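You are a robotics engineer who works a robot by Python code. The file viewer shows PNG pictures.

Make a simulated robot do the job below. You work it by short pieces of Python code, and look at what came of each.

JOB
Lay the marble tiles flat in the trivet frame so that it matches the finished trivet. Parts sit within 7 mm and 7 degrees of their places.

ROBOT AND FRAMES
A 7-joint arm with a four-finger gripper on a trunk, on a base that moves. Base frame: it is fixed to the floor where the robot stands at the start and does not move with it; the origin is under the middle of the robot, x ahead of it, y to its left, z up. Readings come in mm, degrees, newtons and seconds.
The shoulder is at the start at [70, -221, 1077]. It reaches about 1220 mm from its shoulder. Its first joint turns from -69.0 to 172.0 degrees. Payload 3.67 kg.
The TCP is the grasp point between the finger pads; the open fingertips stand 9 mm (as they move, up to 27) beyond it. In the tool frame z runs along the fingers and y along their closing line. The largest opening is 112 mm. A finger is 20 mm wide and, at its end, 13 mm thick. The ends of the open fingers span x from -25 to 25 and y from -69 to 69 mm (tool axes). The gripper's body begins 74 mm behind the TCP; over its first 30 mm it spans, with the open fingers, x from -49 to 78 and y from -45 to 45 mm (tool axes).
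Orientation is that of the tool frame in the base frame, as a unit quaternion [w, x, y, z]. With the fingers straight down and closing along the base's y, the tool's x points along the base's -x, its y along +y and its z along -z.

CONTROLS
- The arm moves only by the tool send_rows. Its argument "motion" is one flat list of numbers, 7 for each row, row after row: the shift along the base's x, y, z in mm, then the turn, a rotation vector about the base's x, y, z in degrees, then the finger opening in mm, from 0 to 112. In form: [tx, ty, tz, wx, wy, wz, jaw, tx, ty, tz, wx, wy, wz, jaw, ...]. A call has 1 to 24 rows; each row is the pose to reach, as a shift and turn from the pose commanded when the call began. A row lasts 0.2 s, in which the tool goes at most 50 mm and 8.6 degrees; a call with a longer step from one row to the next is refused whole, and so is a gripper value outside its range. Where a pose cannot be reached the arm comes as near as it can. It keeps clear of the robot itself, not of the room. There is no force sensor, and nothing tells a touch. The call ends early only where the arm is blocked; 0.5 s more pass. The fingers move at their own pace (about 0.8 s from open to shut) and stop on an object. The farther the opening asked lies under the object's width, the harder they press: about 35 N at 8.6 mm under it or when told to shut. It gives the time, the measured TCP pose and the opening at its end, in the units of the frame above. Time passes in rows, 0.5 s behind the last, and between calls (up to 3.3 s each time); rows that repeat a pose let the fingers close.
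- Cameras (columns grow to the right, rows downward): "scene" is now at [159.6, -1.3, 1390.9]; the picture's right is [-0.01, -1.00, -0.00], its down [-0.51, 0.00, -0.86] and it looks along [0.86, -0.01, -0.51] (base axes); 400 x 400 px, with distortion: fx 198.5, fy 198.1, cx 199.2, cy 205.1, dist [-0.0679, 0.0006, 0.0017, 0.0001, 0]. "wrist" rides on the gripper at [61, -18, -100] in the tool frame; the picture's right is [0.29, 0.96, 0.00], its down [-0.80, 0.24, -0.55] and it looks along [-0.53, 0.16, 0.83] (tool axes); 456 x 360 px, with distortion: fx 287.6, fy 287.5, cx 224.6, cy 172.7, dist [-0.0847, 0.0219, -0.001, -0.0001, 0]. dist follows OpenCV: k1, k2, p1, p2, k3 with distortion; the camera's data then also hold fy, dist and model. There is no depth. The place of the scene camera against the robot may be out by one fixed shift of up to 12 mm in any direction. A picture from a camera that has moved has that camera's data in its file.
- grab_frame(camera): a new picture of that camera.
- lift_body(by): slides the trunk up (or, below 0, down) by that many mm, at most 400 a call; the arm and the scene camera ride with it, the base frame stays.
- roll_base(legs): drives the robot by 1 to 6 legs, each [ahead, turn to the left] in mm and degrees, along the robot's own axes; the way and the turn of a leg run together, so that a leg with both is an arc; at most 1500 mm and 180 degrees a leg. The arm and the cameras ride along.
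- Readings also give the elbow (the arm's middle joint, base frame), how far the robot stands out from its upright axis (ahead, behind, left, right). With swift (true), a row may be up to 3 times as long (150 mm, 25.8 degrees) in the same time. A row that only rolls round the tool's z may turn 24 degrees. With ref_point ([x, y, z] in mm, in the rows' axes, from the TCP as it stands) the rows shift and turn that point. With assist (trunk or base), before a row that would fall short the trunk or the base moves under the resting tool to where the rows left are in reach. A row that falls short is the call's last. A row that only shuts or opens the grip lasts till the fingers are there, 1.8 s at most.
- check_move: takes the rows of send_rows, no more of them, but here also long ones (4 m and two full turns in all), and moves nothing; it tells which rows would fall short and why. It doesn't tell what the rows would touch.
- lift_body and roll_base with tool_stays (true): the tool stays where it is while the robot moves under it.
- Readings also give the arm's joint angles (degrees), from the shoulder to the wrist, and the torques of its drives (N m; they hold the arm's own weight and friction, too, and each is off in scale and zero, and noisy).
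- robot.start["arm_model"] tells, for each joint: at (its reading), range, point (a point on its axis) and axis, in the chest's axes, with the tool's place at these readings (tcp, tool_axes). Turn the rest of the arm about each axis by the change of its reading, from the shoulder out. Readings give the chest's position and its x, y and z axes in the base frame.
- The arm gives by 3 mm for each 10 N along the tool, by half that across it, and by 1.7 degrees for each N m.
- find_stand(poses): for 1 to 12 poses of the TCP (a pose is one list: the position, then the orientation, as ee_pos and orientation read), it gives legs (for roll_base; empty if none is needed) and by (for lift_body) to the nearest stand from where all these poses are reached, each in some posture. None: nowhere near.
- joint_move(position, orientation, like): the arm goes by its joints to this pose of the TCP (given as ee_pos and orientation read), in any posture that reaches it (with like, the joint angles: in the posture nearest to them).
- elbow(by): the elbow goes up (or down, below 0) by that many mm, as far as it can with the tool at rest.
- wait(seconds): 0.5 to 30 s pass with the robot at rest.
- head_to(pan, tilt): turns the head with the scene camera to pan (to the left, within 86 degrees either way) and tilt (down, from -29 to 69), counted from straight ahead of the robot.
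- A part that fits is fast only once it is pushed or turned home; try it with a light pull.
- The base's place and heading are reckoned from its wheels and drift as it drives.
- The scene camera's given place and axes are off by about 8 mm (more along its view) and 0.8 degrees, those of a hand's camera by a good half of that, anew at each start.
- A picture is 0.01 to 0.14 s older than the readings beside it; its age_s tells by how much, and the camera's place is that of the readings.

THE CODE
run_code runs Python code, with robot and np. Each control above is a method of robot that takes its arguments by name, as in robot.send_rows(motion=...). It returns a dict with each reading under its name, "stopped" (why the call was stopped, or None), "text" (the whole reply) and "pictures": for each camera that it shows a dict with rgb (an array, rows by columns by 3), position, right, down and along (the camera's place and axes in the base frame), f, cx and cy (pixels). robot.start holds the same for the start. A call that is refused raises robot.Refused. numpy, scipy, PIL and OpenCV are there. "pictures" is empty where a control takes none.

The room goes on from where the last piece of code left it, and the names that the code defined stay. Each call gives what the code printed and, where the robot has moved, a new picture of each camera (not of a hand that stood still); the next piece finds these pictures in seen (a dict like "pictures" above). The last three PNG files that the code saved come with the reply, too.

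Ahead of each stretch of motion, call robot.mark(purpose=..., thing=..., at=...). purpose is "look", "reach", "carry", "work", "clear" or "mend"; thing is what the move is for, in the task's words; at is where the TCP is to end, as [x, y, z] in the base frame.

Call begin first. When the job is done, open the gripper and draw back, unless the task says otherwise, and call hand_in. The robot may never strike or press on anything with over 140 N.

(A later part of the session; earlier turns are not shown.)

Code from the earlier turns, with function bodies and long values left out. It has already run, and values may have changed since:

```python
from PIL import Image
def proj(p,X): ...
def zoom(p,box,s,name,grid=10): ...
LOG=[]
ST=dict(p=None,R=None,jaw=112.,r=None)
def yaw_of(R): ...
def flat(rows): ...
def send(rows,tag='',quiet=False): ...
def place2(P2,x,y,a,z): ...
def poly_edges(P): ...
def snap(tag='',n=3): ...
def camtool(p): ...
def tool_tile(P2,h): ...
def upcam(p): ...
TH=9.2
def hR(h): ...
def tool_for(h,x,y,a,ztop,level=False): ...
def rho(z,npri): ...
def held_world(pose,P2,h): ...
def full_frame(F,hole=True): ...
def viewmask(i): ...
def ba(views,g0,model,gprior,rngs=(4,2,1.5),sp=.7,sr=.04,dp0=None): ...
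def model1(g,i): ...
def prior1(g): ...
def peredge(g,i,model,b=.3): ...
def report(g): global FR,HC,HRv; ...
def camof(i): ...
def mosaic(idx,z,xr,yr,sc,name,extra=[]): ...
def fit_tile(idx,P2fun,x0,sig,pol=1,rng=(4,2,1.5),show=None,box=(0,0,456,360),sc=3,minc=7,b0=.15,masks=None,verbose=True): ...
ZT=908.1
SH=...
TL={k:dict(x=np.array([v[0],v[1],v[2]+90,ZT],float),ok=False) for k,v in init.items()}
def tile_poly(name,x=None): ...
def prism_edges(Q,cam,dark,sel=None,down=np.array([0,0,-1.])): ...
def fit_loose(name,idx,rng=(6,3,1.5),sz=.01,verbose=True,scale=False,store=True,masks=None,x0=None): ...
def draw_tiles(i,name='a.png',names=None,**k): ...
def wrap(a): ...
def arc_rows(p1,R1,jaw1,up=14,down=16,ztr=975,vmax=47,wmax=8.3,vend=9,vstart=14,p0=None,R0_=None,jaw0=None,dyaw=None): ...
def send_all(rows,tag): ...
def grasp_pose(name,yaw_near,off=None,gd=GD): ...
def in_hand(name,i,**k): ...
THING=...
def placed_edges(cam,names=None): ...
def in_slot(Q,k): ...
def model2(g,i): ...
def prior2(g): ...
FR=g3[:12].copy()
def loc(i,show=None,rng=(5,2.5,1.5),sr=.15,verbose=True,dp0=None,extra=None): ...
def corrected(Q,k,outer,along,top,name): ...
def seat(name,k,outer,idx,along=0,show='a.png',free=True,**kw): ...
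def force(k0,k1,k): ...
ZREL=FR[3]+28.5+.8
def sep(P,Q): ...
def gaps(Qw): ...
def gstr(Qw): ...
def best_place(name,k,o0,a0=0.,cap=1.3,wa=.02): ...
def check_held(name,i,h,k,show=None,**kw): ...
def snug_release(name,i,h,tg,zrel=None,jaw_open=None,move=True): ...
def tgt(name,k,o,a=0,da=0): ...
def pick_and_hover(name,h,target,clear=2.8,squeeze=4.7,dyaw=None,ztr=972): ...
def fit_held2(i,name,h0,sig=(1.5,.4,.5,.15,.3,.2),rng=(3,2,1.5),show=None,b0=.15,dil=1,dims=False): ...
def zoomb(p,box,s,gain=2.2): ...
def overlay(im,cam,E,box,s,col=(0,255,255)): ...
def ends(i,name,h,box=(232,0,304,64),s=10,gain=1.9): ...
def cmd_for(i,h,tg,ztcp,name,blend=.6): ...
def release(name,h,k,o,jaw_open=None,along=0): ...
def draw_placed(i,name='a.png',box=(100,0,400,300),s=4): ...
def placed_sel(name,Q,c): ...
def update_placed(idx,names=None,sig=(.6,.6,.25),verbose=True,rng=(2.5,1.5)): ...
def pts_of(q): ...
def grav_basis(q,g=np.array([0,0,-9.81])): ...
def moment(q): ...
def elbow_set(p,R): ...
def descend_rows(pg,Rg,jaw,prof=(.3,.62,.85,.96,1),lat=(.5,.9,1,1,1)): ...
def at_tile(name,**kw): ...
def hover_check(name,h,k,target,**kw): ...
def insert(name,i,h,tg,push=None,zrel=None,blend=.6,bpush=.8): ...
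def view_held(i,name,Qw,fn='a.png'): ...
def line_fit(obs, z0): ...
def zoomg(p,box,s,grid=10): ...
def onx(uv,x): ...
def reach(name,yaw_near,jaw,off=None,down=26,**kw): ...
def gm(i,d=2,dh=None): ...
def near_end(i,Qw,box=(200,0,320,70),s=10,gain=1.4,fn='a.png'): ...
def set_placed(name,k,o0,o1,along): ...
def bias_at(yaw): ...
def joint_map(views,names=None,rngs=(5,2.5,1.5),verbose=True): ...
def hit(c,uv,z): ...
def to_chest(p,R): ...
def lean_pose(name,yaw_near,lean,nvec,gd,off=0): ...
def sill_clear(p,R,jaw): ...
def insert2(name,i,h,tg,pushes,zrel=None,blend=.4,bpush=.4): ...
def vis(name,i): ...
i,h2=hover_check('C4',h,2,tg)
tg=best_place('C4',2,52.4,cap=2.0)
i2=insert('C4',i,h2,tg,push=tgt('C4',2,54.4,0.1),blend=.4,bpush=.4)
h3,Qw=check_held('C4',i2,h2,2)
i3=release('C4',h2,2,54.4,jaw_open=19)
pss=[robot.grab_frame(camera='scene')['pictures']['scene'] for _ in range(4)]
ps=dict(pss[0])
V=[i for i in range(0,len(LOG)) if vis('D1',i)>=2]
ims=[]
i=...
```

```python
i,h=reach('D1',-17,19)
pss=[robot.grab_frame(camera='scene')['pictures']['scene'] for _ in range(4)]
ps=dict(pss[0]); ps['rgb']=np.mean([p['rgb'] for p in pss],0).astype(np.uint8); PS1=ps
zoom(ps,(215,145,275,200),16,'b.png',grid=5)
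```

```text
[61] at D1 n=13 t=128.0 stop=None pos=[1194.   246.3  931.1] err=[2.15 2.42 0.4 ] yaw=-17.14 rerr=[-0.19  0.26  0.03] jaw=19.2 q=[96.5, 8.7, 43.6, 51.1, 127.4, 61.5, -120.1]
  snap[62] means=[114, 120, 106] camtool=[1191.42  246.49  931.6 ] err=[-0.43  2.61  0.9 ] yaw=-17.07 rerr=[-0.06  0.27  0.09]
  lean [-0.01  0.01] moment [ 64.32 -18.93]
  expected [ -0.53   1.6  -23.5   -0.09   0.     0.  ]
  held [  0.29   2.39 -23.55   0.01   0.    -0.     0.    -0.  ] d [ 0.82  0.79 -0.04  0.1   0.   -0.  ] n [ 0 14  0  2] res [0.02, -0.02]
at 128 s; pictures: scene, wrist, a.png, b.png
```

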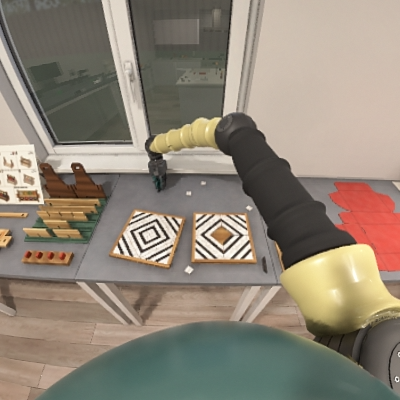

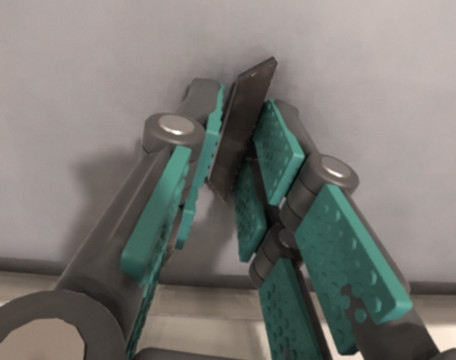

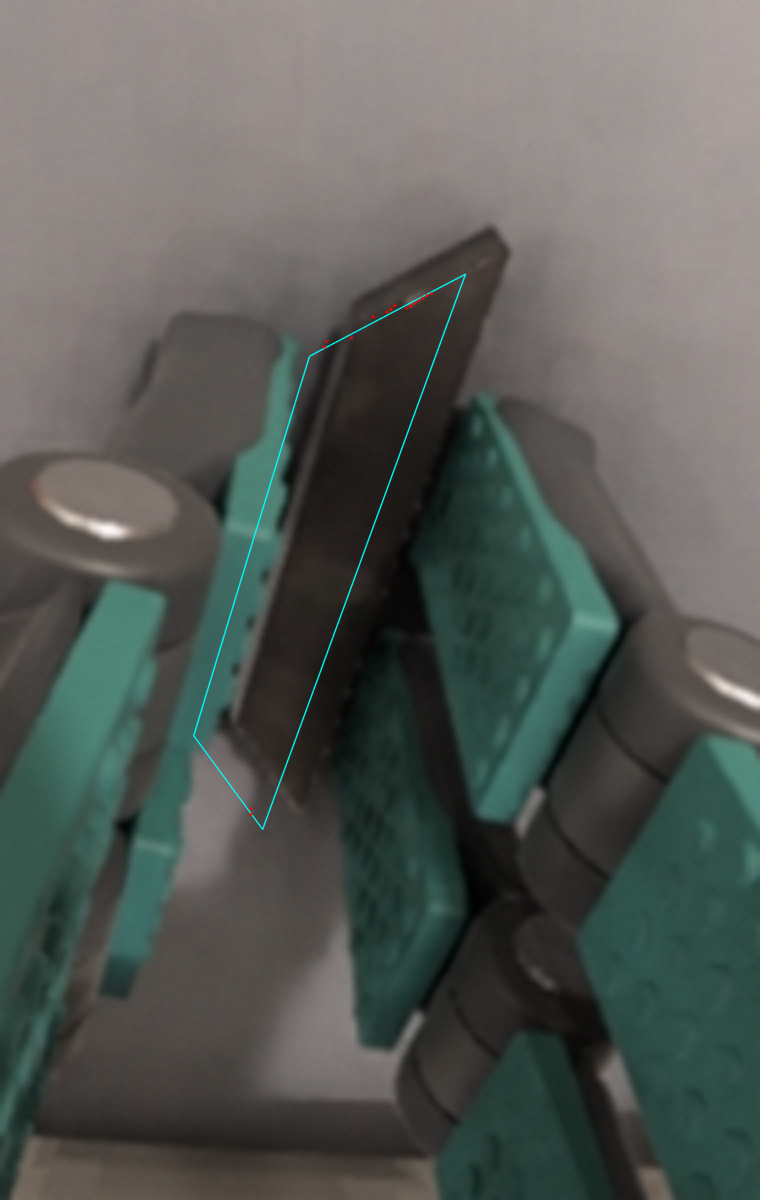

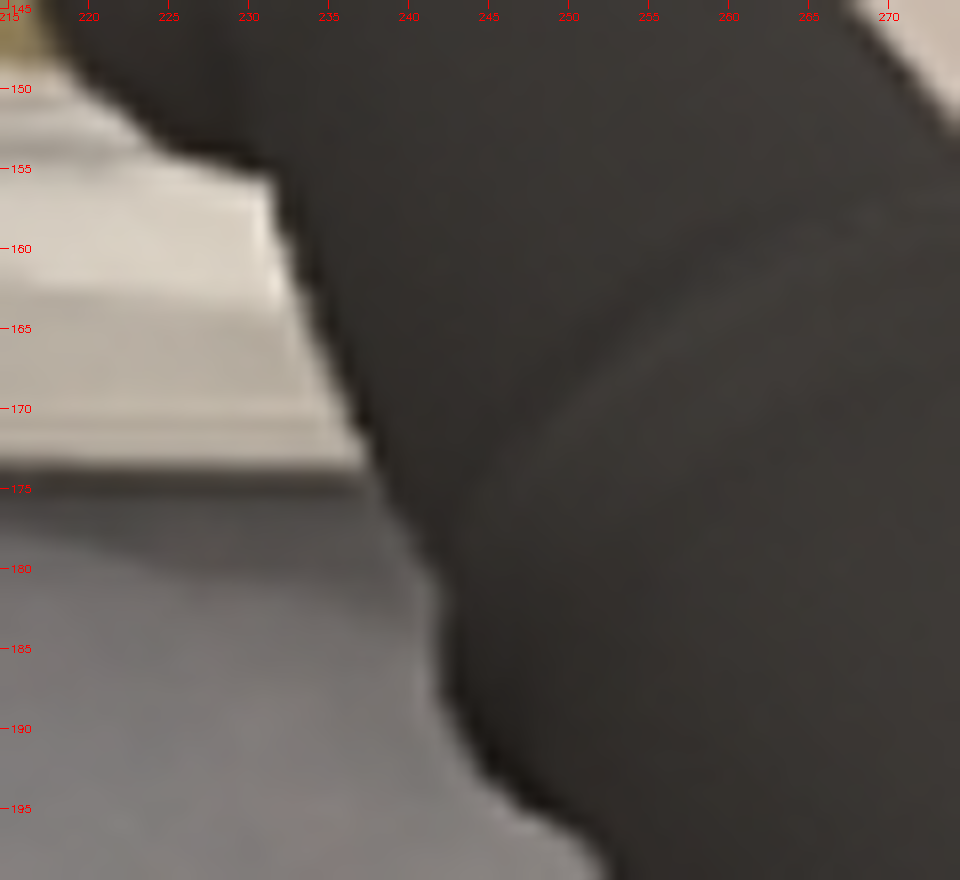

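```python
hh=fit_held2(i,'D1',np.array([1.5,-1.0,-22.8,0,0,0]),sig=(2,2,.7,1.5,.1,.1),rng=(2.5,1.5),show='b.png')
h=np.array([1.4,0.03,-22.8,0,0,0])
tg=best_place('D1',2,36.2,cap=2.0)
i,h2=hover_check('D1',h,2,tg)
```

```text
held [  1.4   -1.11 -22.74   0.22  -0.    -0.     0.     0.  ] d [-0.1  -0.11  0.06  0.22 -0.   -0.  ] n [27  0 36 12] res [-0.06, -0.1, -0.01]
  best D1 [35.68 -0.29 -0.13] {'C3': 3.31, 'C2': 3.86, 'D2': 2.67, 'C4': 2.56}
[62] over slot D1 n=15 t=131.5 stop=None pos=[829.6  -4.6 951.7] err=[0.82 1.61 1.23] yaw=39.26 rerr=[-0.36 -0.01  0.09] jaw=12.2 q=[123.7, 39.2, 24.6, 126.2, 88.7, 42.1, -133.9]
  snap[63] means=[105, 112, 111] camtool=[828.38  -5.4  950.78] err=[-0.4   0.81  0.32] yaw=39.34 rerr=[-0.4  -0.07  0.17]
  lean [-0.02  0.03] moment [ 42.02 -37.62]
  loc[63] dp=[-1.07 -0.14  0.93  0.03 -0.04 -0.12  0.24] n=632 med=0.046 sd=[0.14 0.12 0.1  0.05] true-cmd=[-1.46  0.67  1.25] rot-cmd=[-0.37 -0.11  0.05]
  held [  0.99   0.01 -22.76  -0.05  -0.04   0.     0.     0.  ] d [-0.41 -0.02  0.04 -0.05 -0.04  0.  ] n [38  0  0  5] res [-0.01, -0.32]
  A1 k2 outer 80.65 80.69 along -0.01 moved [-0.22  0.12 -0.07] n [[84, 9, 69]]
  A3 k0 outer 80.24 80.23 along 0.54 moved [0.23 0.2  0.03] n [[11, 10, 93]]
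  A2 k3 outer 80.25 79.97 along -0.18 moved [ 0.19  0.29 -0.06] n [[0, 0, 3, 3]]
  A4 k1 outer 80.39 80.12 along 0.26 moved [-0.08  0.17 -0.01] n [[25, 0, 53, 10]]
  C3 k1 outer 53.20 54.32 along 0.80 moved [-0.05 -0.01 -0.11] n [[44, 2, 27, 14]]
  C2 k3 outer 54.16 53.77 along -0.41 moved [-0.09 -0.   -0.05] n [[36, 0, 84, 25]]
  D2 k3 outer 39.25 37.66 along 0.83 moved [-0.18  0.17  0.03] n [[0, 9, 13]]
  C1 k0 outer 53.54 53.71 along 1.11 moved [-0.13  0.03 -0.04] n [[85, 13, 76, 1]]
  C4 k2 outer 52.71 53.01 along 0.25 moved [-0.1   0.03  0.01] n [[36, 24, 1]]
[[36.36, -35.93, 12.44], [36.51, 36.07, 12.67], [24.58, 24.19, 12.71], [24.48, -24.01, 12.55]] {'C3': 3.71, 'C2': 3.53, 'D2': 2.79, 'C4': 1.9}
at 132 s; pictures: scene, wrist, b.png, a.png
```

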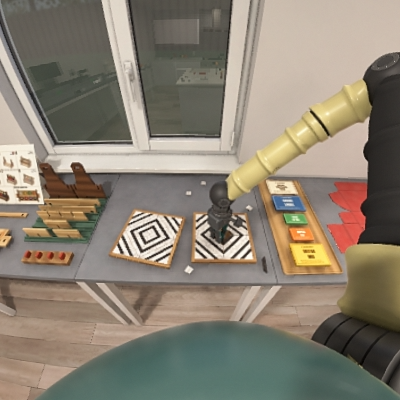

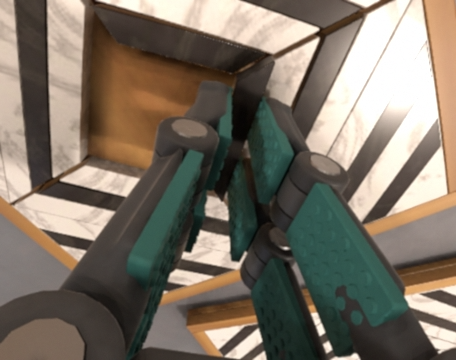

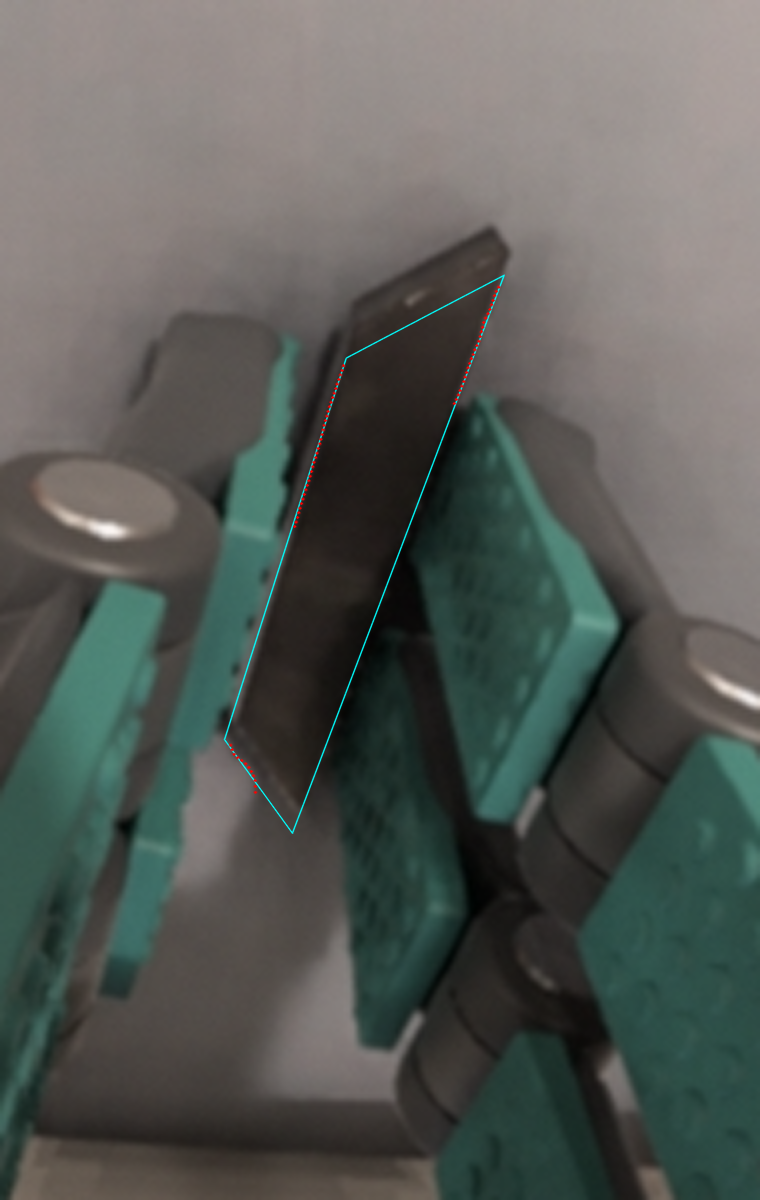

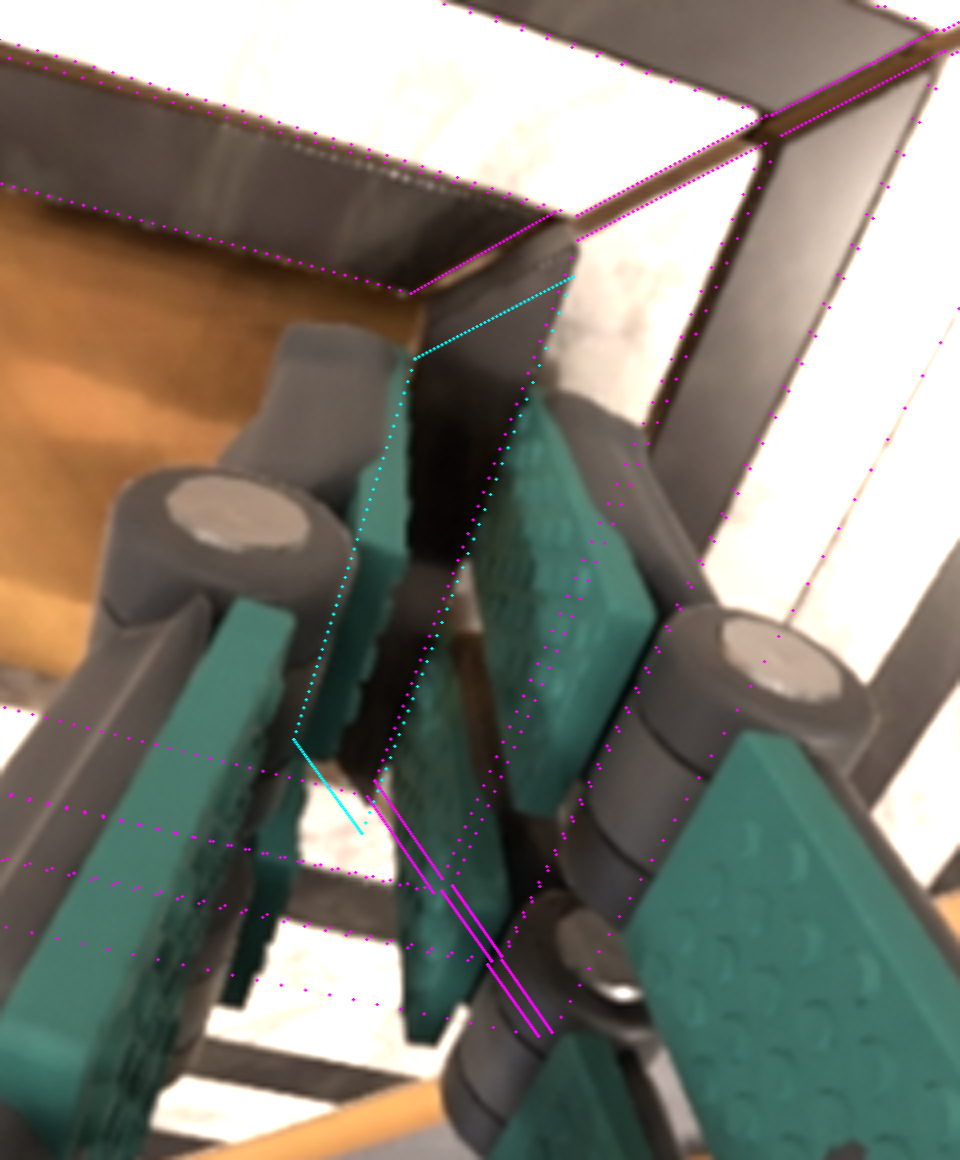

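```python
hx=np.array([4.2,0.03,-22.76,0,0,0])
a=ends(i,'D1',hx,box=(225,45,285,100),s=10,gain=1.7); b=ends(i,'D1',hx,box=(190,165,250,220),s=10,gain=1.7)
Image.fromarray(np.vstack([a,b])).save('a.png')
hx2=np.array([4.3,-1.1,-22.76,0.2,0,0])
a=ends(62,'D1',hx2,box=(225,45,285,100),s=10,gain=1.9); b=ends(62,'D1',hx2,box=(190,165,250,220),s=10,gain=1.9)
Image.fromarray(np.vstack([a,b])).save('b.png')
```

```text
at 132 s; pictures: a.png, b.png
```

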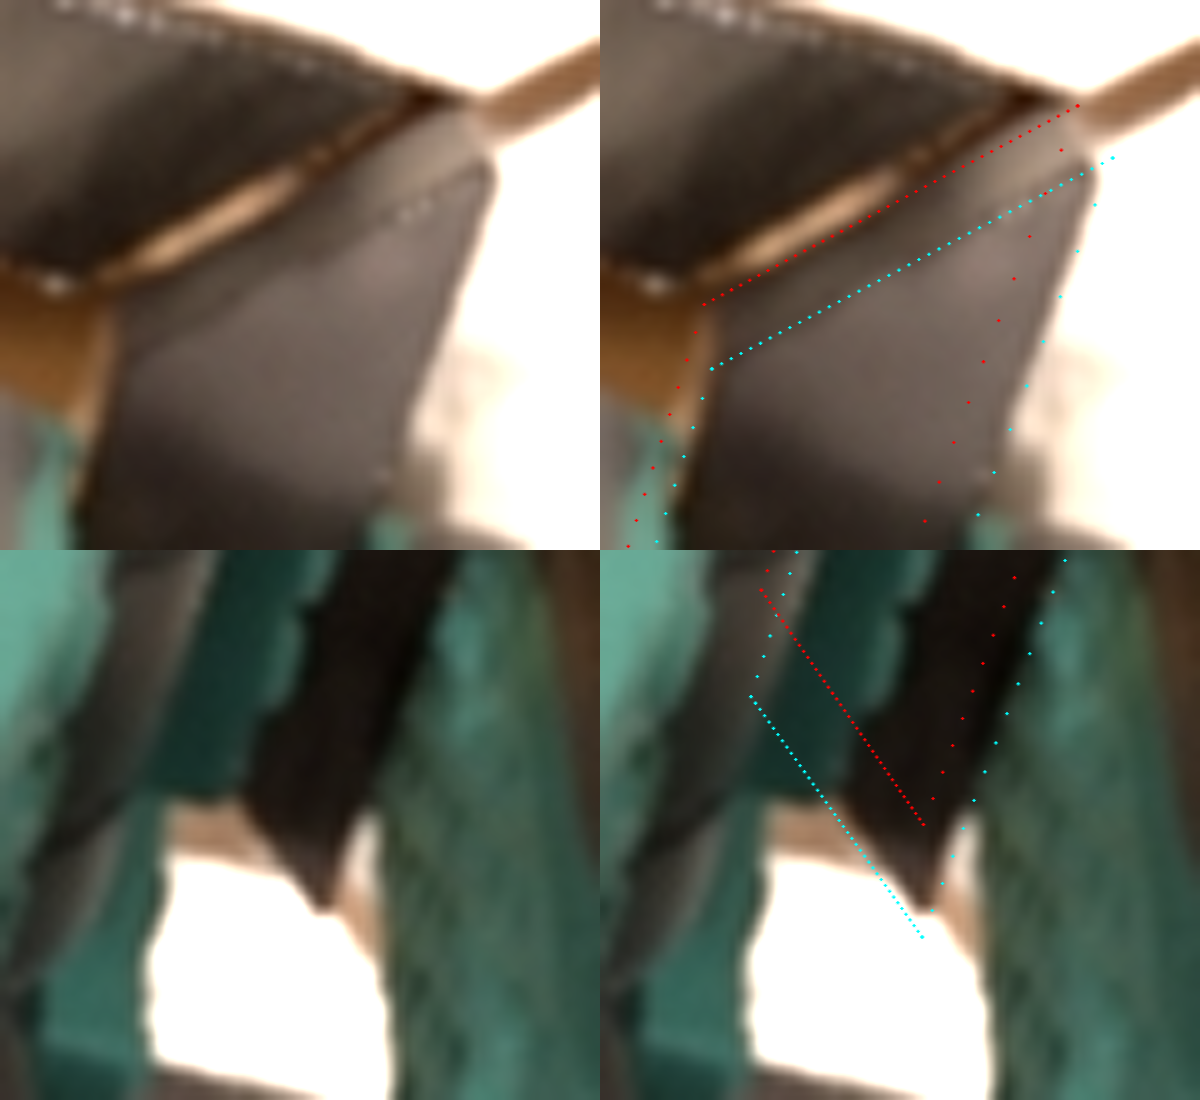

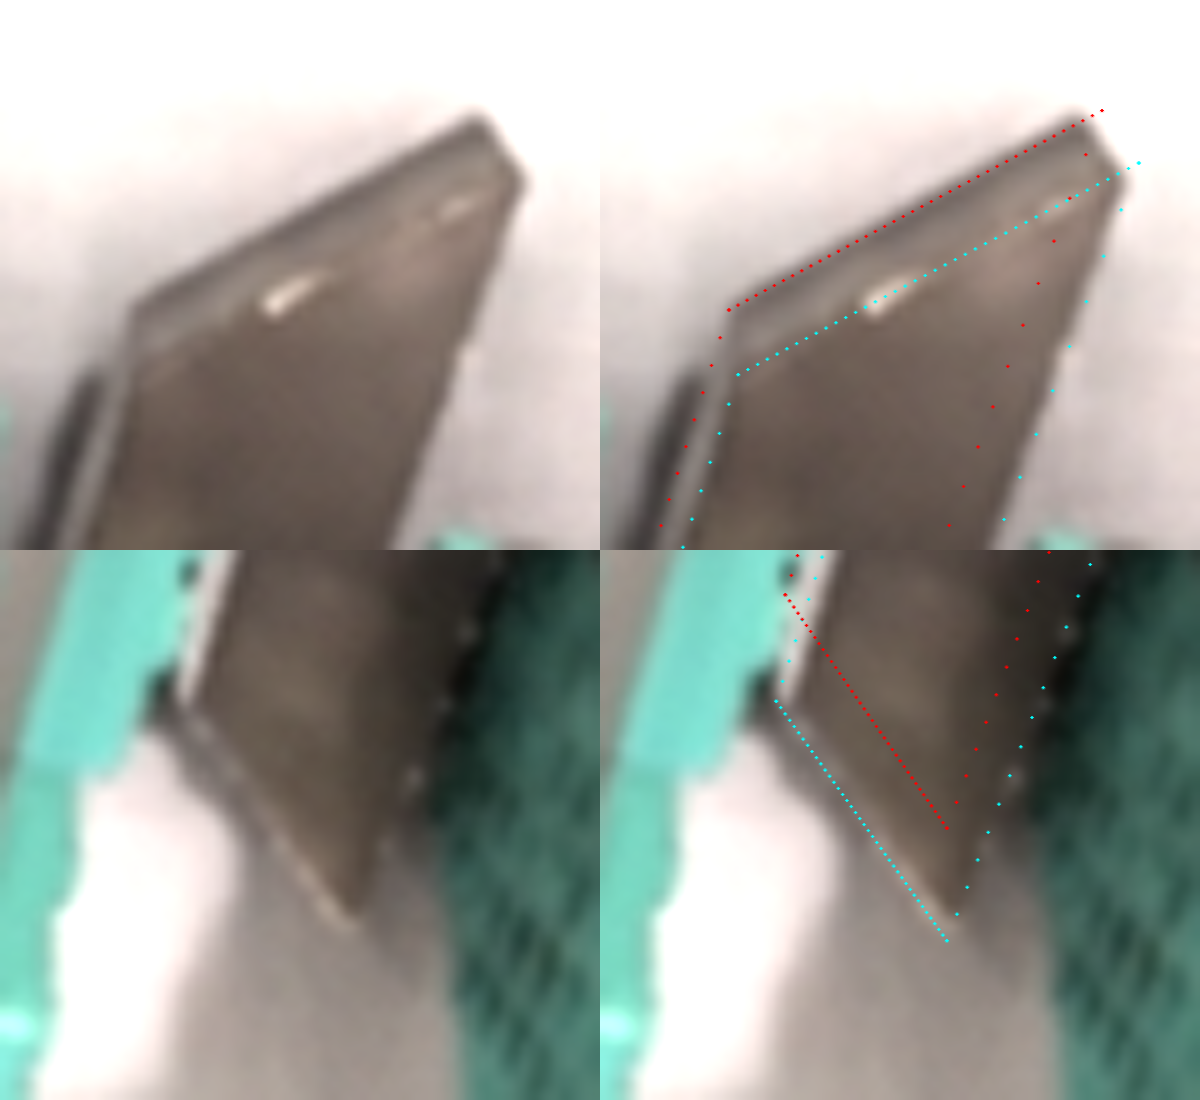

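```python
h2=np.array([4.3,0.03,-22.76,0,0,0]); LOG[i]['held']=(SH['D'],h2)
def insert3(name,i,h,tg,pushes,zs=(2.4,1.2,-.4),zrel=None,blend=.4,bpush=.4):
    zrel=ZREL if zrel is None else zrel; j=ST['jaw']; z0=FR[3]+TH-h[2]
    rows=[(*cmd_for(i,h,tg,z,name,blend),j) for z in [z0+d for d in zs]+[zrel]]
    for p_ in pushes: rows.append((*cmd_for(i,h,p_,zrel,name,bpush),j))
    print('  insert',[(r_[0]-ST['p']).round(2).tolist() for r_ in rows])
    r=send(rows,'in '+name); i2=snap('in '+name); LOG[i2]['held']=(SH[name[0]],h); LOG[i2]['name']=name
    return i2
tg=best_place('D1',2,36.0,cap=2.0)
i2=insert3('D1',i,h2,tg,[tgt('D1',2,39.9,0.0)])
pose=loc(i2); Qw=held_world(pose,SH['D'],h2); update_placed([i2],['C4'],sig=(1.5,1.5,.5),rng=(3,2,1.5)); print(in_slot(Qw,2).round(2).tolist(),gstr(Qw)); view_held(i2,'D1',Qw)
```

```text
best D1 [35.73 -0.38 -0.11] {'C3': 3.24, 'C2': 3.99, 'D2': 2.62, 'C4': 2.59}
  insert [[2.95, 1.8, -0.77], [2.95, 1.8, -1.97], [2.95, 1.8, -3.57], [2.95, 1.8, -5.83], [0.01, 4.79, -5.83]]
[63] in D1 n=5 t=132.9 stop=None pos=[829.1   0.5 945.5] err=[0.31 1.92 0.86] yaw=39.41 rerr=[-0.43 -0.15  0.14] jaw=12.2 q=[122.8, 38.4, 24.9, 125.8, 88.0, 41.6, -132.9]
  snap[64] means=[106, 112, 103] camtool=[828.08   0.89 944.3 ] err=[-0.71  2.31 -0.34] yaw=39.36 rerr=[-0.47 -0.19  0.09]
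  loc[64] dp=[ 0.03 -1.34  1.11  0.04 -0.08 -0.14  0.21] n=643 med=0.047 sd=[0.12 0.11 0.09 0.05] true-cmd=[-0.68  0.97  0.77] rot-cmd=[-0.43 -0.27 -0.05]
  C4 k2 outer 54.62 54.60 along 0.06 moved [-0.95  1.49  0.18] n [[42, 26, 1]]
[[39.75, -36.49, 6.2], [39.84, 35.51, 6.28], [27.93, 23.63, 6.37], [27.86, -24.57, 6.32]] {'C3': 3.47, 'C2': 4.54, 'D2': 5.57, 'C4': 0.26}
at 133 s; pictures: scene, wrist, a.png
```

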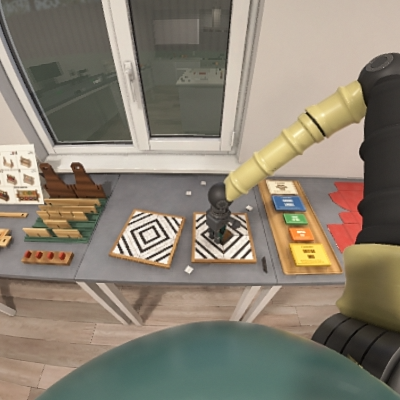

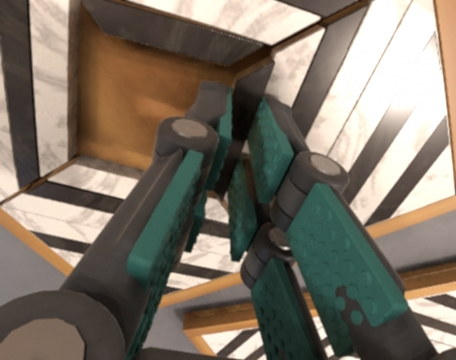

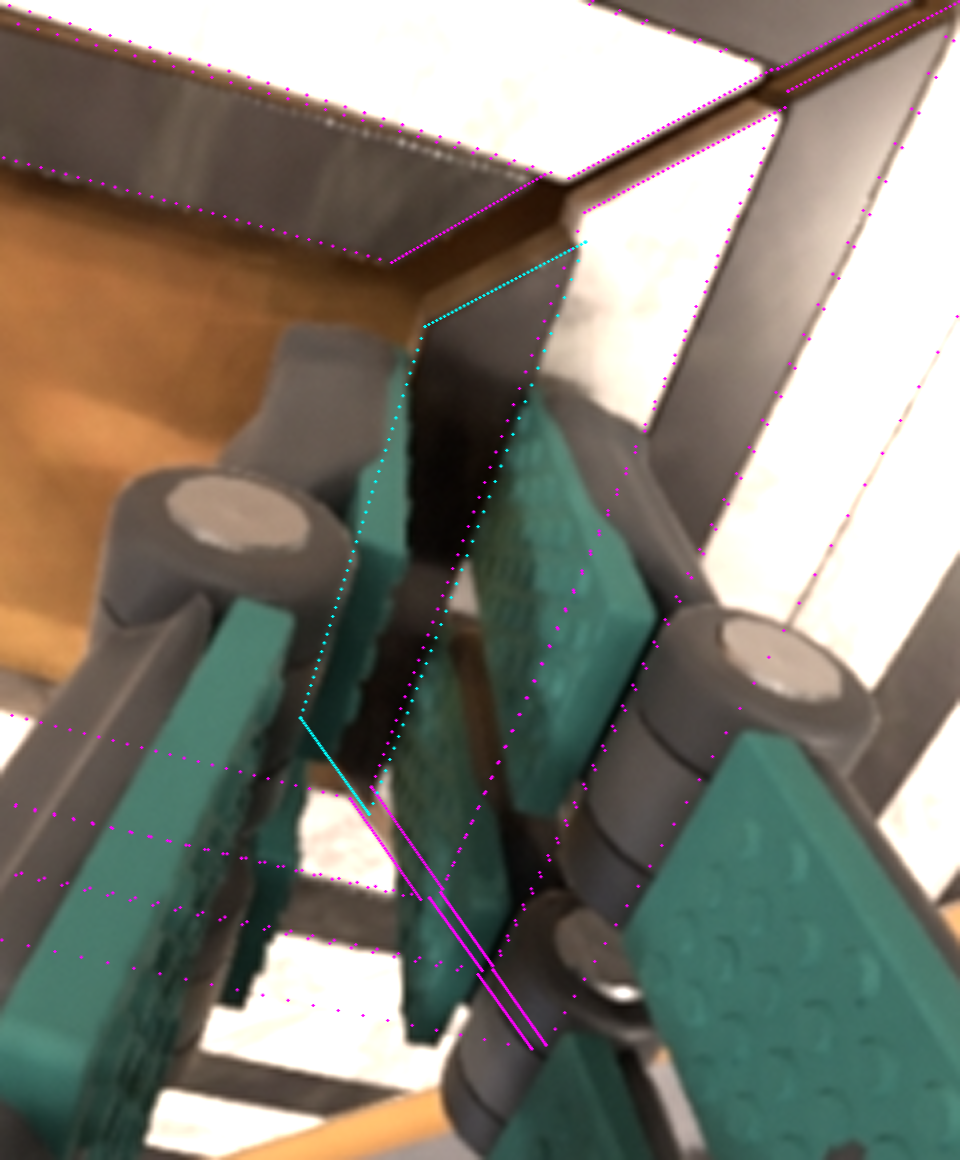

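```python
i3=release('D1',h2,2,39.8,jaw_open=19); update_placed([i3],['C4','D1','D2'],sig=(1,1,.4),rng=(3,2,1.5)); draw_placed(i3)
ims=[]
for k_,box in ((42,(160,250,230,340)),(46,(140,280,260,360))):
    c=camof(k_); im=zoomb(LOG[k_]['alts'],box,8,1.4); Q=place2(SH['D'],1202.1,-222.4,174.57,ZT); overlay(im,c,poly_edges(Q),box,8); overlay(im,c,poly_edges(Q-[0,0,TH]),box,8,(255,0,0))
    S=np.array([[[1233.8+.1*y0,y0,948.6],[1233.8+.1*y1,y1,948.6]] for y0,y1 in [(-100,-202)]]); overlay(im,c,S,box,8,(0,255,0)); ims.append(im)
H=max(m.shape[0] for m in ims); Image.fromarray(np.hstack([np.pad(m,((0,H-m.shape[0]),(0,0),(0,0))) for m in ims])).save('b.png')
```

```text
[64] open D1 n=1 t=133.7 stop=None pos=[828.9   0.1 945.7] err=[0.11 1.52 1.06] yaw=39.41 rerr=[-0.07 -0.15  0.14] jaw=18.8 q=[122.8, 38.6, 24.9, 125.8, 88.1, 41.5, -133.2]
  snap[65] means=[108, 108, 115] camtool=[827.77   0.99 944.56] err=[-1.02  2.41 -0.08] yaw=39.51 rerr=[-0.18 -0.03  0.24]
  loc[65] dp=[ 0.18 -1.65  0.9   0.01 -0.13 -0.15  0.23] n=618 med=0.048 sd=[0.12 0.11 0.1  0.05] true-cmd=[-0.84  0.76  0.82] rot-cmd=[-0.17 -0.16  0.09]
  C4 k2 outer 54.68 54.42 along 0.02 moved [ 0.08 -0.01  0.13] n [[40, 26, 53, 8]]
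  D1 k2 outer 38.95 38.48 along 0.04 moved [ 0.31 -1.14  0.45] n [[3, 13, 7]]
  D2 k3 outer 39.01 37.34 along 0.81 moved [0.2  0.19 0.07] n [[1, 4]]
at 134 s; pictures: scene, wrist, a.png, b.png
```

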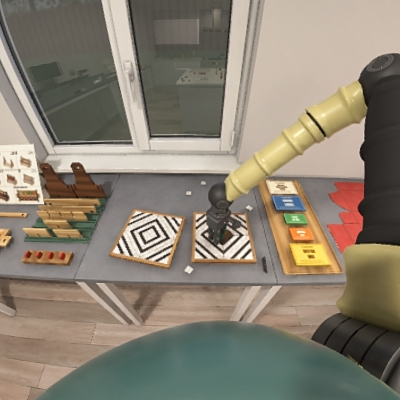

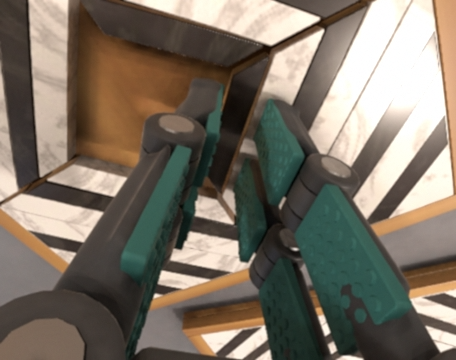

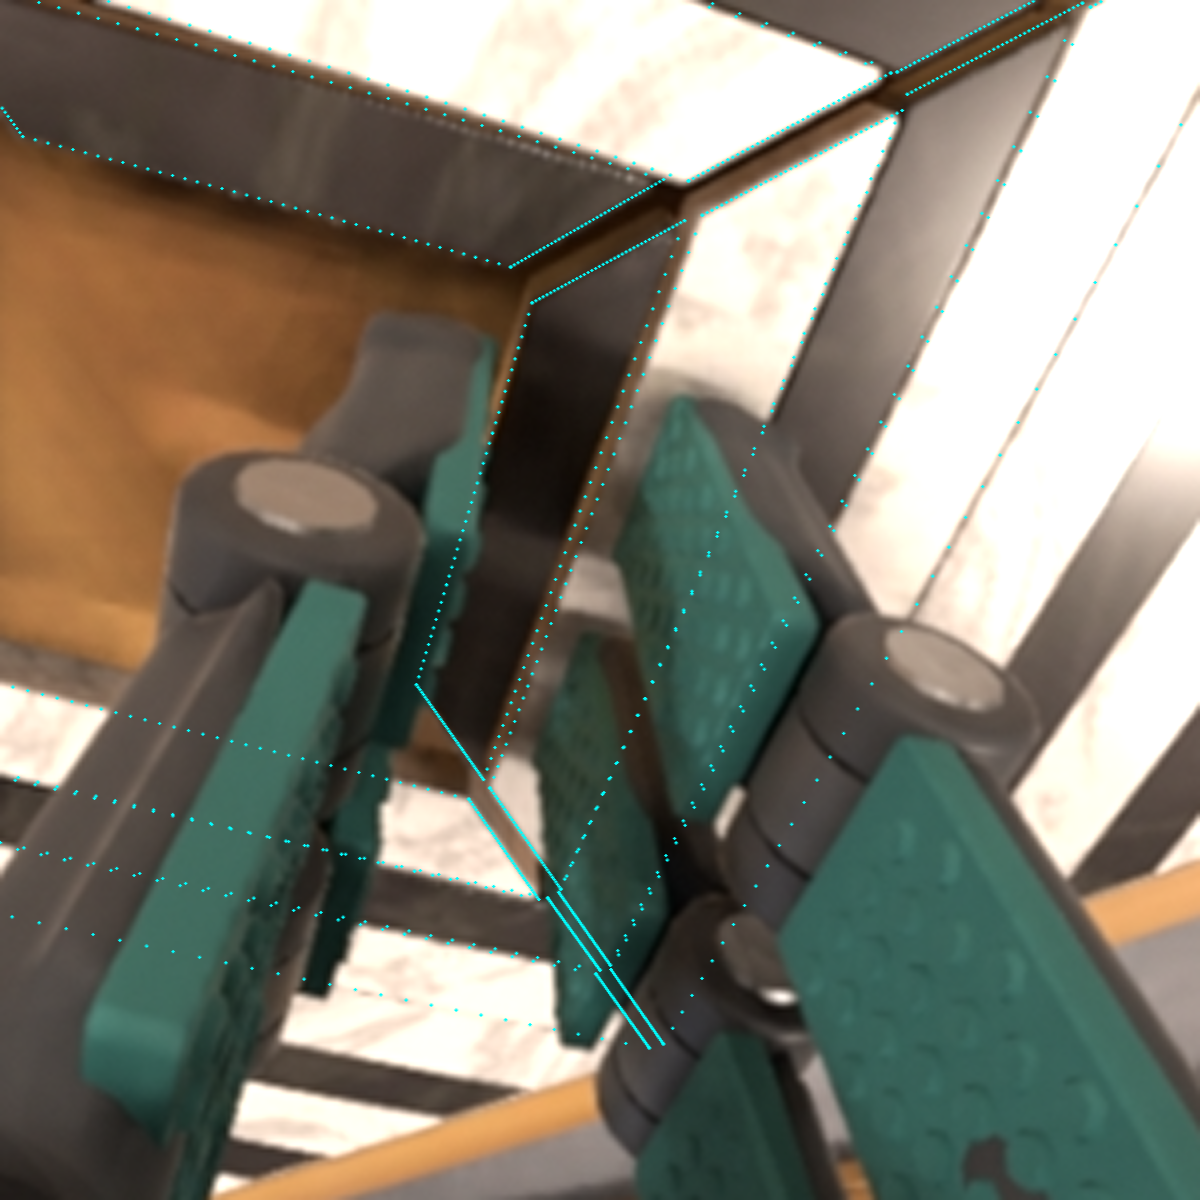

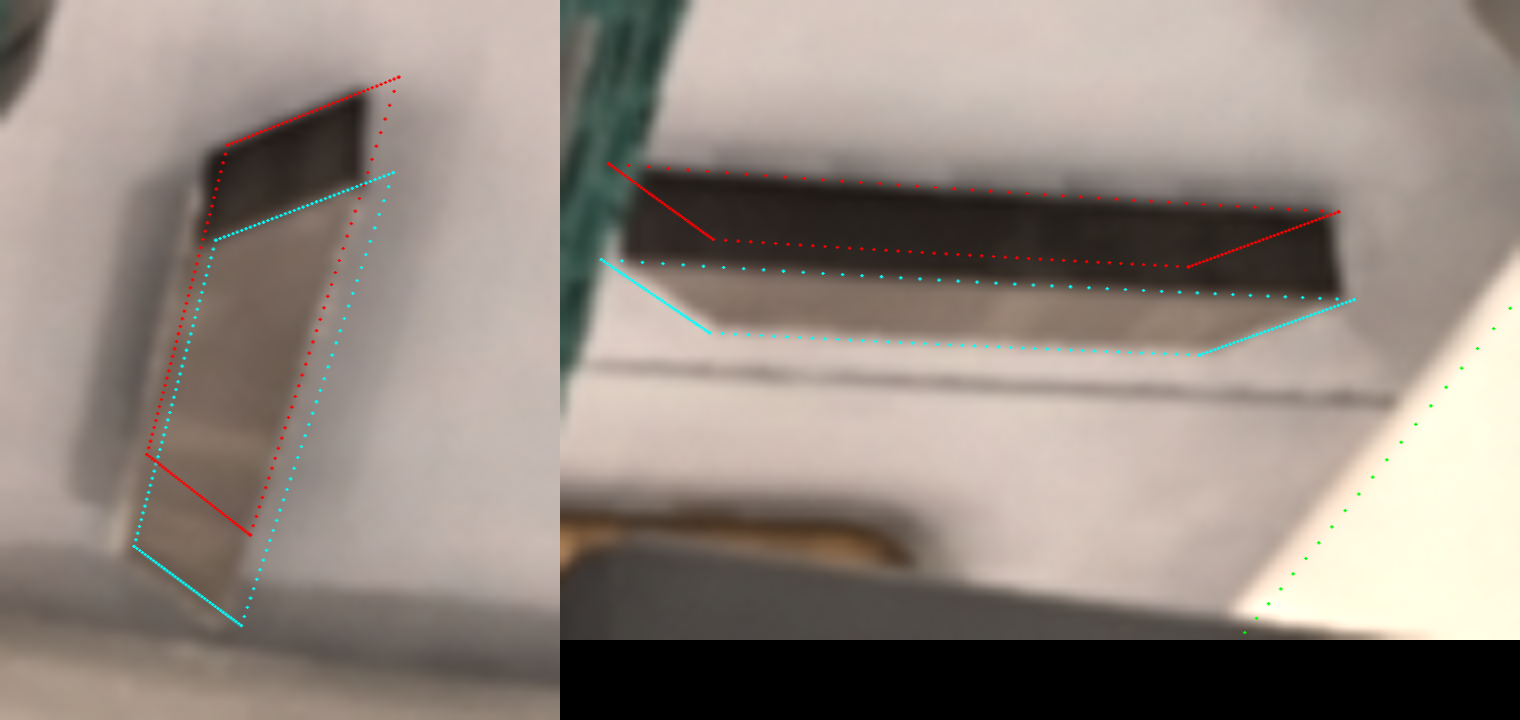

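```python
for k_ in (42,46):
    pt,Rt=camtool(LOG[k_]['p']); pc=LOG[k_]['cmd'][0]; dp=pc+[-.6,.8,.7]-pt
    LOG[k_]['dp']=np.r_[dp*.75,0,0,0]; print(k_,dp)
TL['D3']['x'][:3]=[1203.5,-223.8,174.8]
for V in ([42],[46],[42,46],[38,42,46]): fit_loose('D3',V,store=False,rng=(3,2,1.5))
ims=[]
for k_,box in ((42,(160,250,230,340)),(46,(140,280,260,360))):
    c=camof(k_); im=zoomb(LOG[k_]['alts'],box,8,1.4); Q=tile_poly('D3'); overlay(im,c,poly_edges(Q),box,8); overlay(im,c,poly_edges(Q-[0,0,TH]),box,8,(255,0,0))
    S=np.array([[[1233.8+.1*y0,y0,948.6],[1233.8+.1*y1,y1,948.6]] for y0,y1 in [(-100,-202)]]); overlay(im,c,S,box,8,(0,255,0)); ims.append(im)
H=max(m.shape[0] for m in ims); Image.fromarray(np.hstack([np.pad(m,((0,H-m.shape[0]),(0,0),(0,0))) for m in ims])).save('b.png')
c=camof(42); print('wall foot',hit(c,[(150,327),(200,331),(260,337)],898.9).round(1).tolist())
print('sill bit',hit(c,[(335,344),(385,347)],948.6).round(1).tolist())
zoom(LOG[42]['p'],(120,290,456,360),4,'a.png')
```

```text
42 [0.53 0.01 0.52]
46 [ 1.19 -0.8   1.15]
  D3 [1204.62 -224.35  175.14  908.1    -0.     -0.  ] n [68] med 0.14 sd [0.34 0.14 0.44 0.01]
  D3 [1204.06 -224.62  174.43  908.1    -0.     -0.  ] n [173] med 0.19 sd [0.39 0.12 0.4  0.01]
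  D3 [1204.4  -224.55  174.65  908.1    -0.     -0.  ] n [64, 172] med 0.17 sd [0.26 0.09 0.3  0.01]
  D3 [1204.19 -224.52  174.69  908.1    -0.     -0.  ] n [65, 64, 173] med 0.17 sd [0.22 0.09 0.26 0.01]
wall foot [[1262.6, -252.4, 898.9], [1262.0, -210.5, 898.9], [1265.2, -158.3, 898.9]]
sill bit [[1167.6, -143.6, 948.6], [1169.1, -113.5, 948.6]]
at 134 s; pictures: b.png, a.png
```

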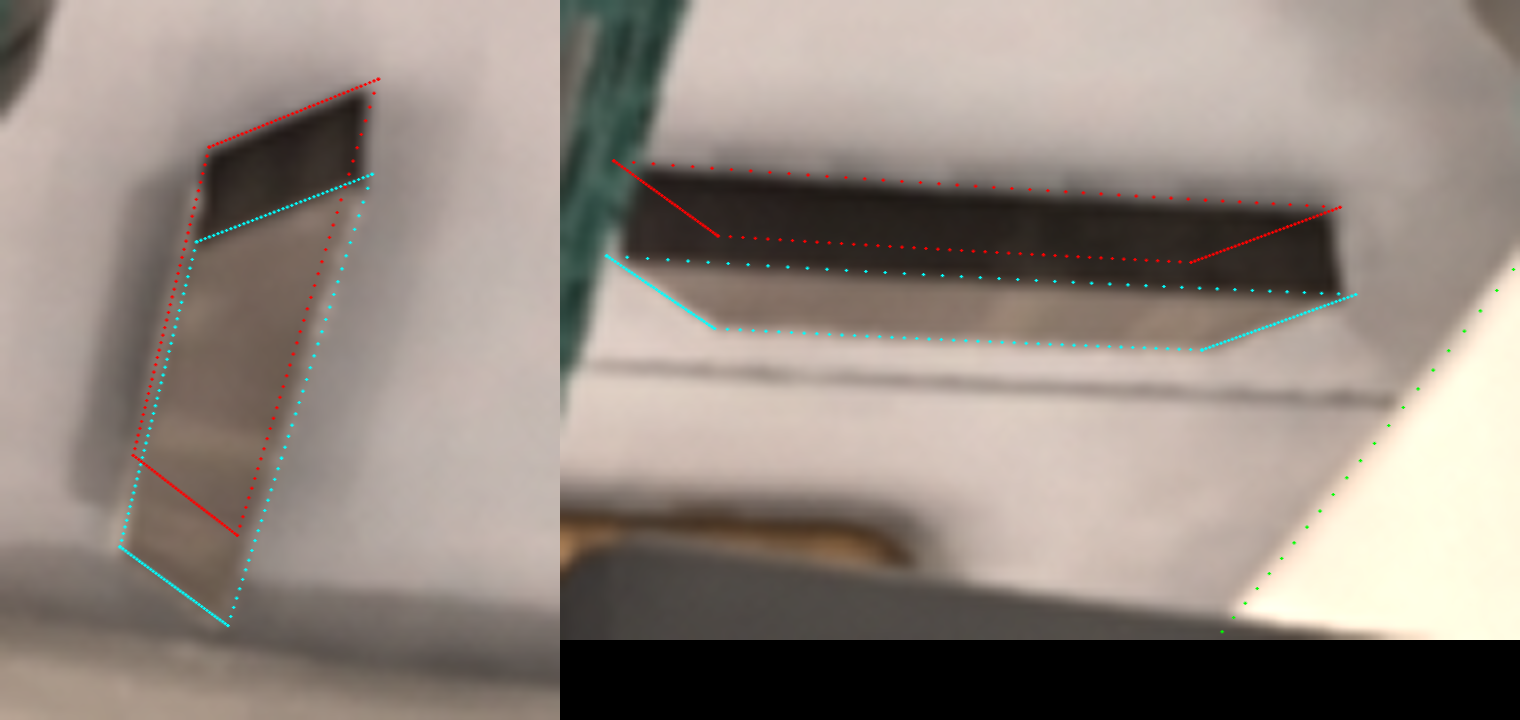

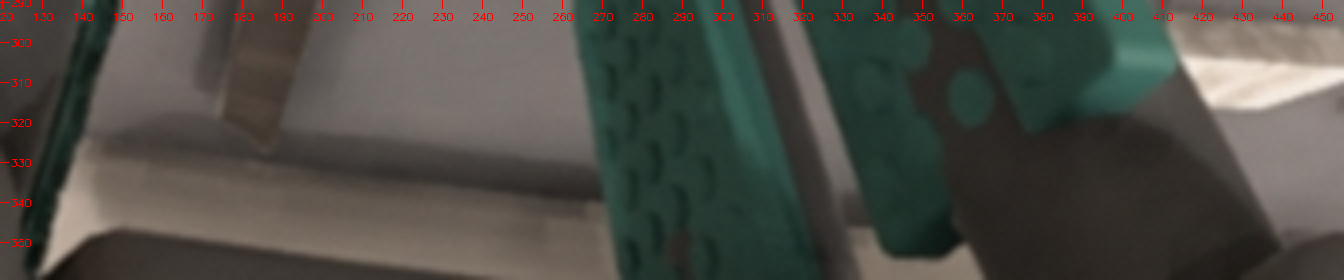

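```python
TL['D3']['x'][:3]=[1204.3,-224.5,174.7]
def sill_pts(P):
    dx=(1233.8+.1*P[:,1]-P[:,0])*.995; dz=np.maximum(np.maximum(946-P[:,2],P[:,2]-985),0)
    return np.where(dz>0,np.sqrt(np.maximum(dx,0)**2+dz**2),dx).min()
def hand_pts(p,R,jaw):
    prof=[(27,jaw/2+10),(20,jaw/2+13),(-21.5,jaw/2+20.8),(-45,32.5),(-60,34),(-73.9,38),(-74,45),(-104,45)]; pts=[]
    for (z0,y0),(z1,y1) in zip(prof[:-1],prof[1:]):
        for u in np.linspace(0,1,8):
            zz=z0+(z1-z0)*u; yy=y0+(y1-y0)*u
            for sx in ((-27,27) if zz>-74 else (-49,78)):
                for sy in (-1,1): pts.append(p+R@np.array([sx,sy*yy,zz]))
    return np.array(pts)
pg,Rg=grasp_pose('D3',-5,off=25); pg=pg-np.array([-.5,.7,0])
rows=arc_rows(pg,Rg,19,down=34,vend=2.5,ztr=980); rows2=[]
for p,R,j in rows:
    w=np.clip(1-np.linalg.norm((p-pg)[:2])/120,0,1); rows2.append((p+Rg[:,0]*.2*(p[2]-pg[2])*w,R,j))
for p,R,j in rows2: print(p.round(1),round(yaw_of(R),1),round(sill_pts(hand_pts(p+[-.5,.7,.7],R,j)),1))
t=robot.check_move(motion=flat(rows2))['text']; print(t)
assert t.startswith('every row') and min(sill_pts(hand_pts(p+[-.5,.7,.7],R,j)) for p,R,j in rows2)>4.5
robot.mark(purpose="reach",thing=THING['D'],at=[float(v) for v in pg])
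r=send_all(rows2,'at D3')
i=snap('at D3'); ca_=np.array(ST['r']['chest axes']); print('  lean',np.degrees(ca_[:2,2]),'moment',moment(ST['r']['joint angles']))
hx=np.array([-25,0,-22.8,0,0,0]); c=upcam(LOG[i]['p']); box=(150,60,330,300); im=zoomb(LOG[i]['alts'],box,5,1.5); Q=tool_tile(SH['D'],hx)
Image.fromarray(overlay(im,c,poly_edges(Q),box,5)).save('a.png')
```

```text
[833.1  -4.1 964.6] 38.7 336.8
[868.6 -26.5 974.6] 34.2 301.8
[907.  -50.7 979. ] 29.3 263.9
[945.5 -75.  981.5] 24.5 226.5
[984.  -99.3 982.7] 19.6 190.0
[1022.6 -123.6  983. ] 14.7 154.9
[1061.1 -148.   982.3] 9.8 121.9
[1097.6 -172.1  980.5] 4.9 87.5
[1132.6 -196.   977.2] 0.0 52.1
[1166.4 -218.4  970. ] -4.5 18.3
[1176.  -222.5  950.3] -5.3 8.7
[1178.3 -222.7  939. ] -5.3 6.4
[1179.4 -222.8  933.5] -5.3 5.3
[1179.9 -222.9  930.7] -5.3 4.8
every row is in reach
[65] at D3 n=14 t=137.0 stop=None pos=[1180.7 -223.1  931.8] err=[ 0.79 -0.21  1.1 ] yaw=-5.27 rerr=[-0.23  0.01  0.03] jaw=18.8 q=[106.3, 43.2, 32.7, 68.5, 123.1, 54.6, -153.4]
  snap[66] means=[117, 111, 112] camtool=[1179.81 -220.97  930.7 ] err=[-0.09  1.92  0.  ] yaw=-5.18 rerr=[-0.28  0.04  0.12]
  lean [-0.01  0.03] moment [ 53.6  -49.09]
at 137 s; pictures: scene, wrist, a.png
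```

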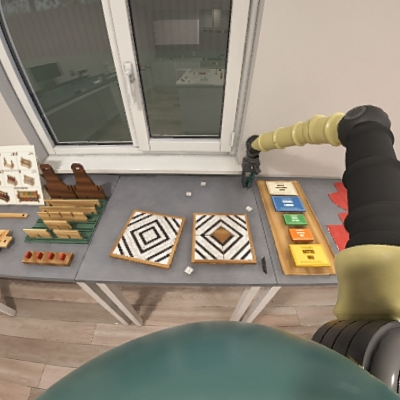

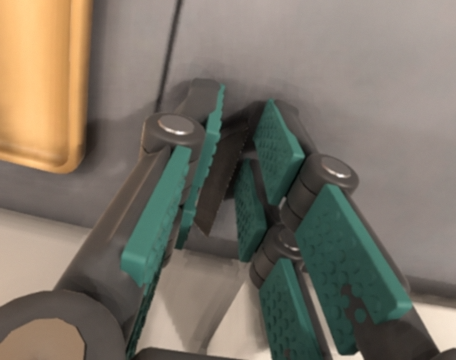

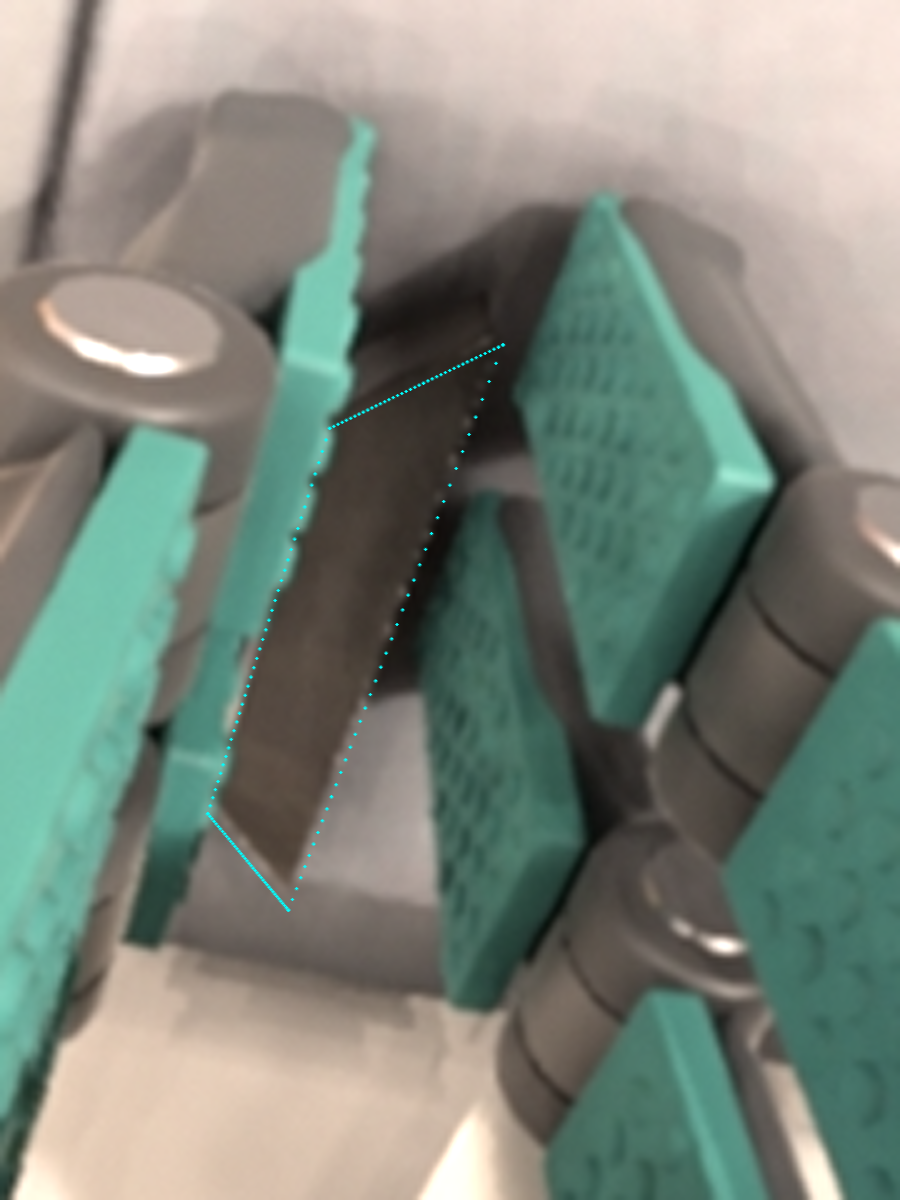

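```python
h=np.array([-24.0,0.03,-22.8,0,0,0]); name='D3'
tg=best_place('D3',1,36.0,cap=2.0)
jaw=round(11.9-4.7,1); pt,Rt=tool_for(h,*tg,FR[3]+TH+2.8); pt=pt-bias_at(yaw_of(Rt))
p0,R0=ST['p'].copy(),ST['R']; bx=R0[:,0]
pre=[(p0,R0,jaw),(p0+bx*2+[0,0,7],R0,jaw),(p0+bx*15+[0,0,17],R0,jaw),(p0+bx*42+[0,5,29],R0,jaw)]
rows=pre+arc_rows(pt,Rt,jaw,up=0.1,down=10,ztr=968,vstart=40,vend=4,jaw0=jaw,p0=pre[-1][0],R0_=R0)
for p,R,j in rows:
    Q=held_world((p,R),SH['D'],h); E=np.concatenate([np.linspace(a,b,10) for a,b in poly_edges(Q)])
    print(p.round(1),round(yaw_of(R),1),round(sill_pts(hand_pts(p,R,12)),1),round(sill_pts(E),1),round(Q[:,2].min()-TH,1))
print(robot.check_move(motion=flat(rows))['text'])
```

```text
best D3 [36.26 -0.44 -0.1 ] {'C3': 2.66, 'C1': 2.74, 'C4': 4.59, 'D1': 2.52}
[1179.9 -222.9  930.7] -5.3 4.2 38.1 898.7
[1177.9 -222.7  937.7] -5.3 6.2 31.1 905.7
[1165.  -221.5  947.7] -5.3 19.2 21.1 915.7
[1138.1 -214.   959.7] -5.3 46.7 16.7 927.7
[1105.8 -188.8  967.2] -10.5 79.3 48.3 935.2
[1072.  -162.4  969.4] -15.9 106.2 84.8 937.4
[1038.1 -135.9  970.5] -21.4 135.6 121.8 938.5
[1004.2 -109.5  971. ] -26.8 166.8 159.5 939.0
[970.3 -83.  970.8] -32.3 199.2 197.6 938.8
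[936.4 -56.5 970.1] -37.7 232.5 236.3 938.1
[902.5 -30.1 968.6] -43.2 266.6 275.4 936.6
[873.5  -7.4 966. ] -47.8 296.4 309.3 934.0
[858.3   4.4 962.9] -50.3 311.9 327.2 930.9
[855.2   6.9 955.5] -50.8 314.1 331.2 923.5
[855.2   6.9 950.5] -50.8 313.5 331.4 918.5
every row is in reach
at 137 s; pictures: scene, wrist
```

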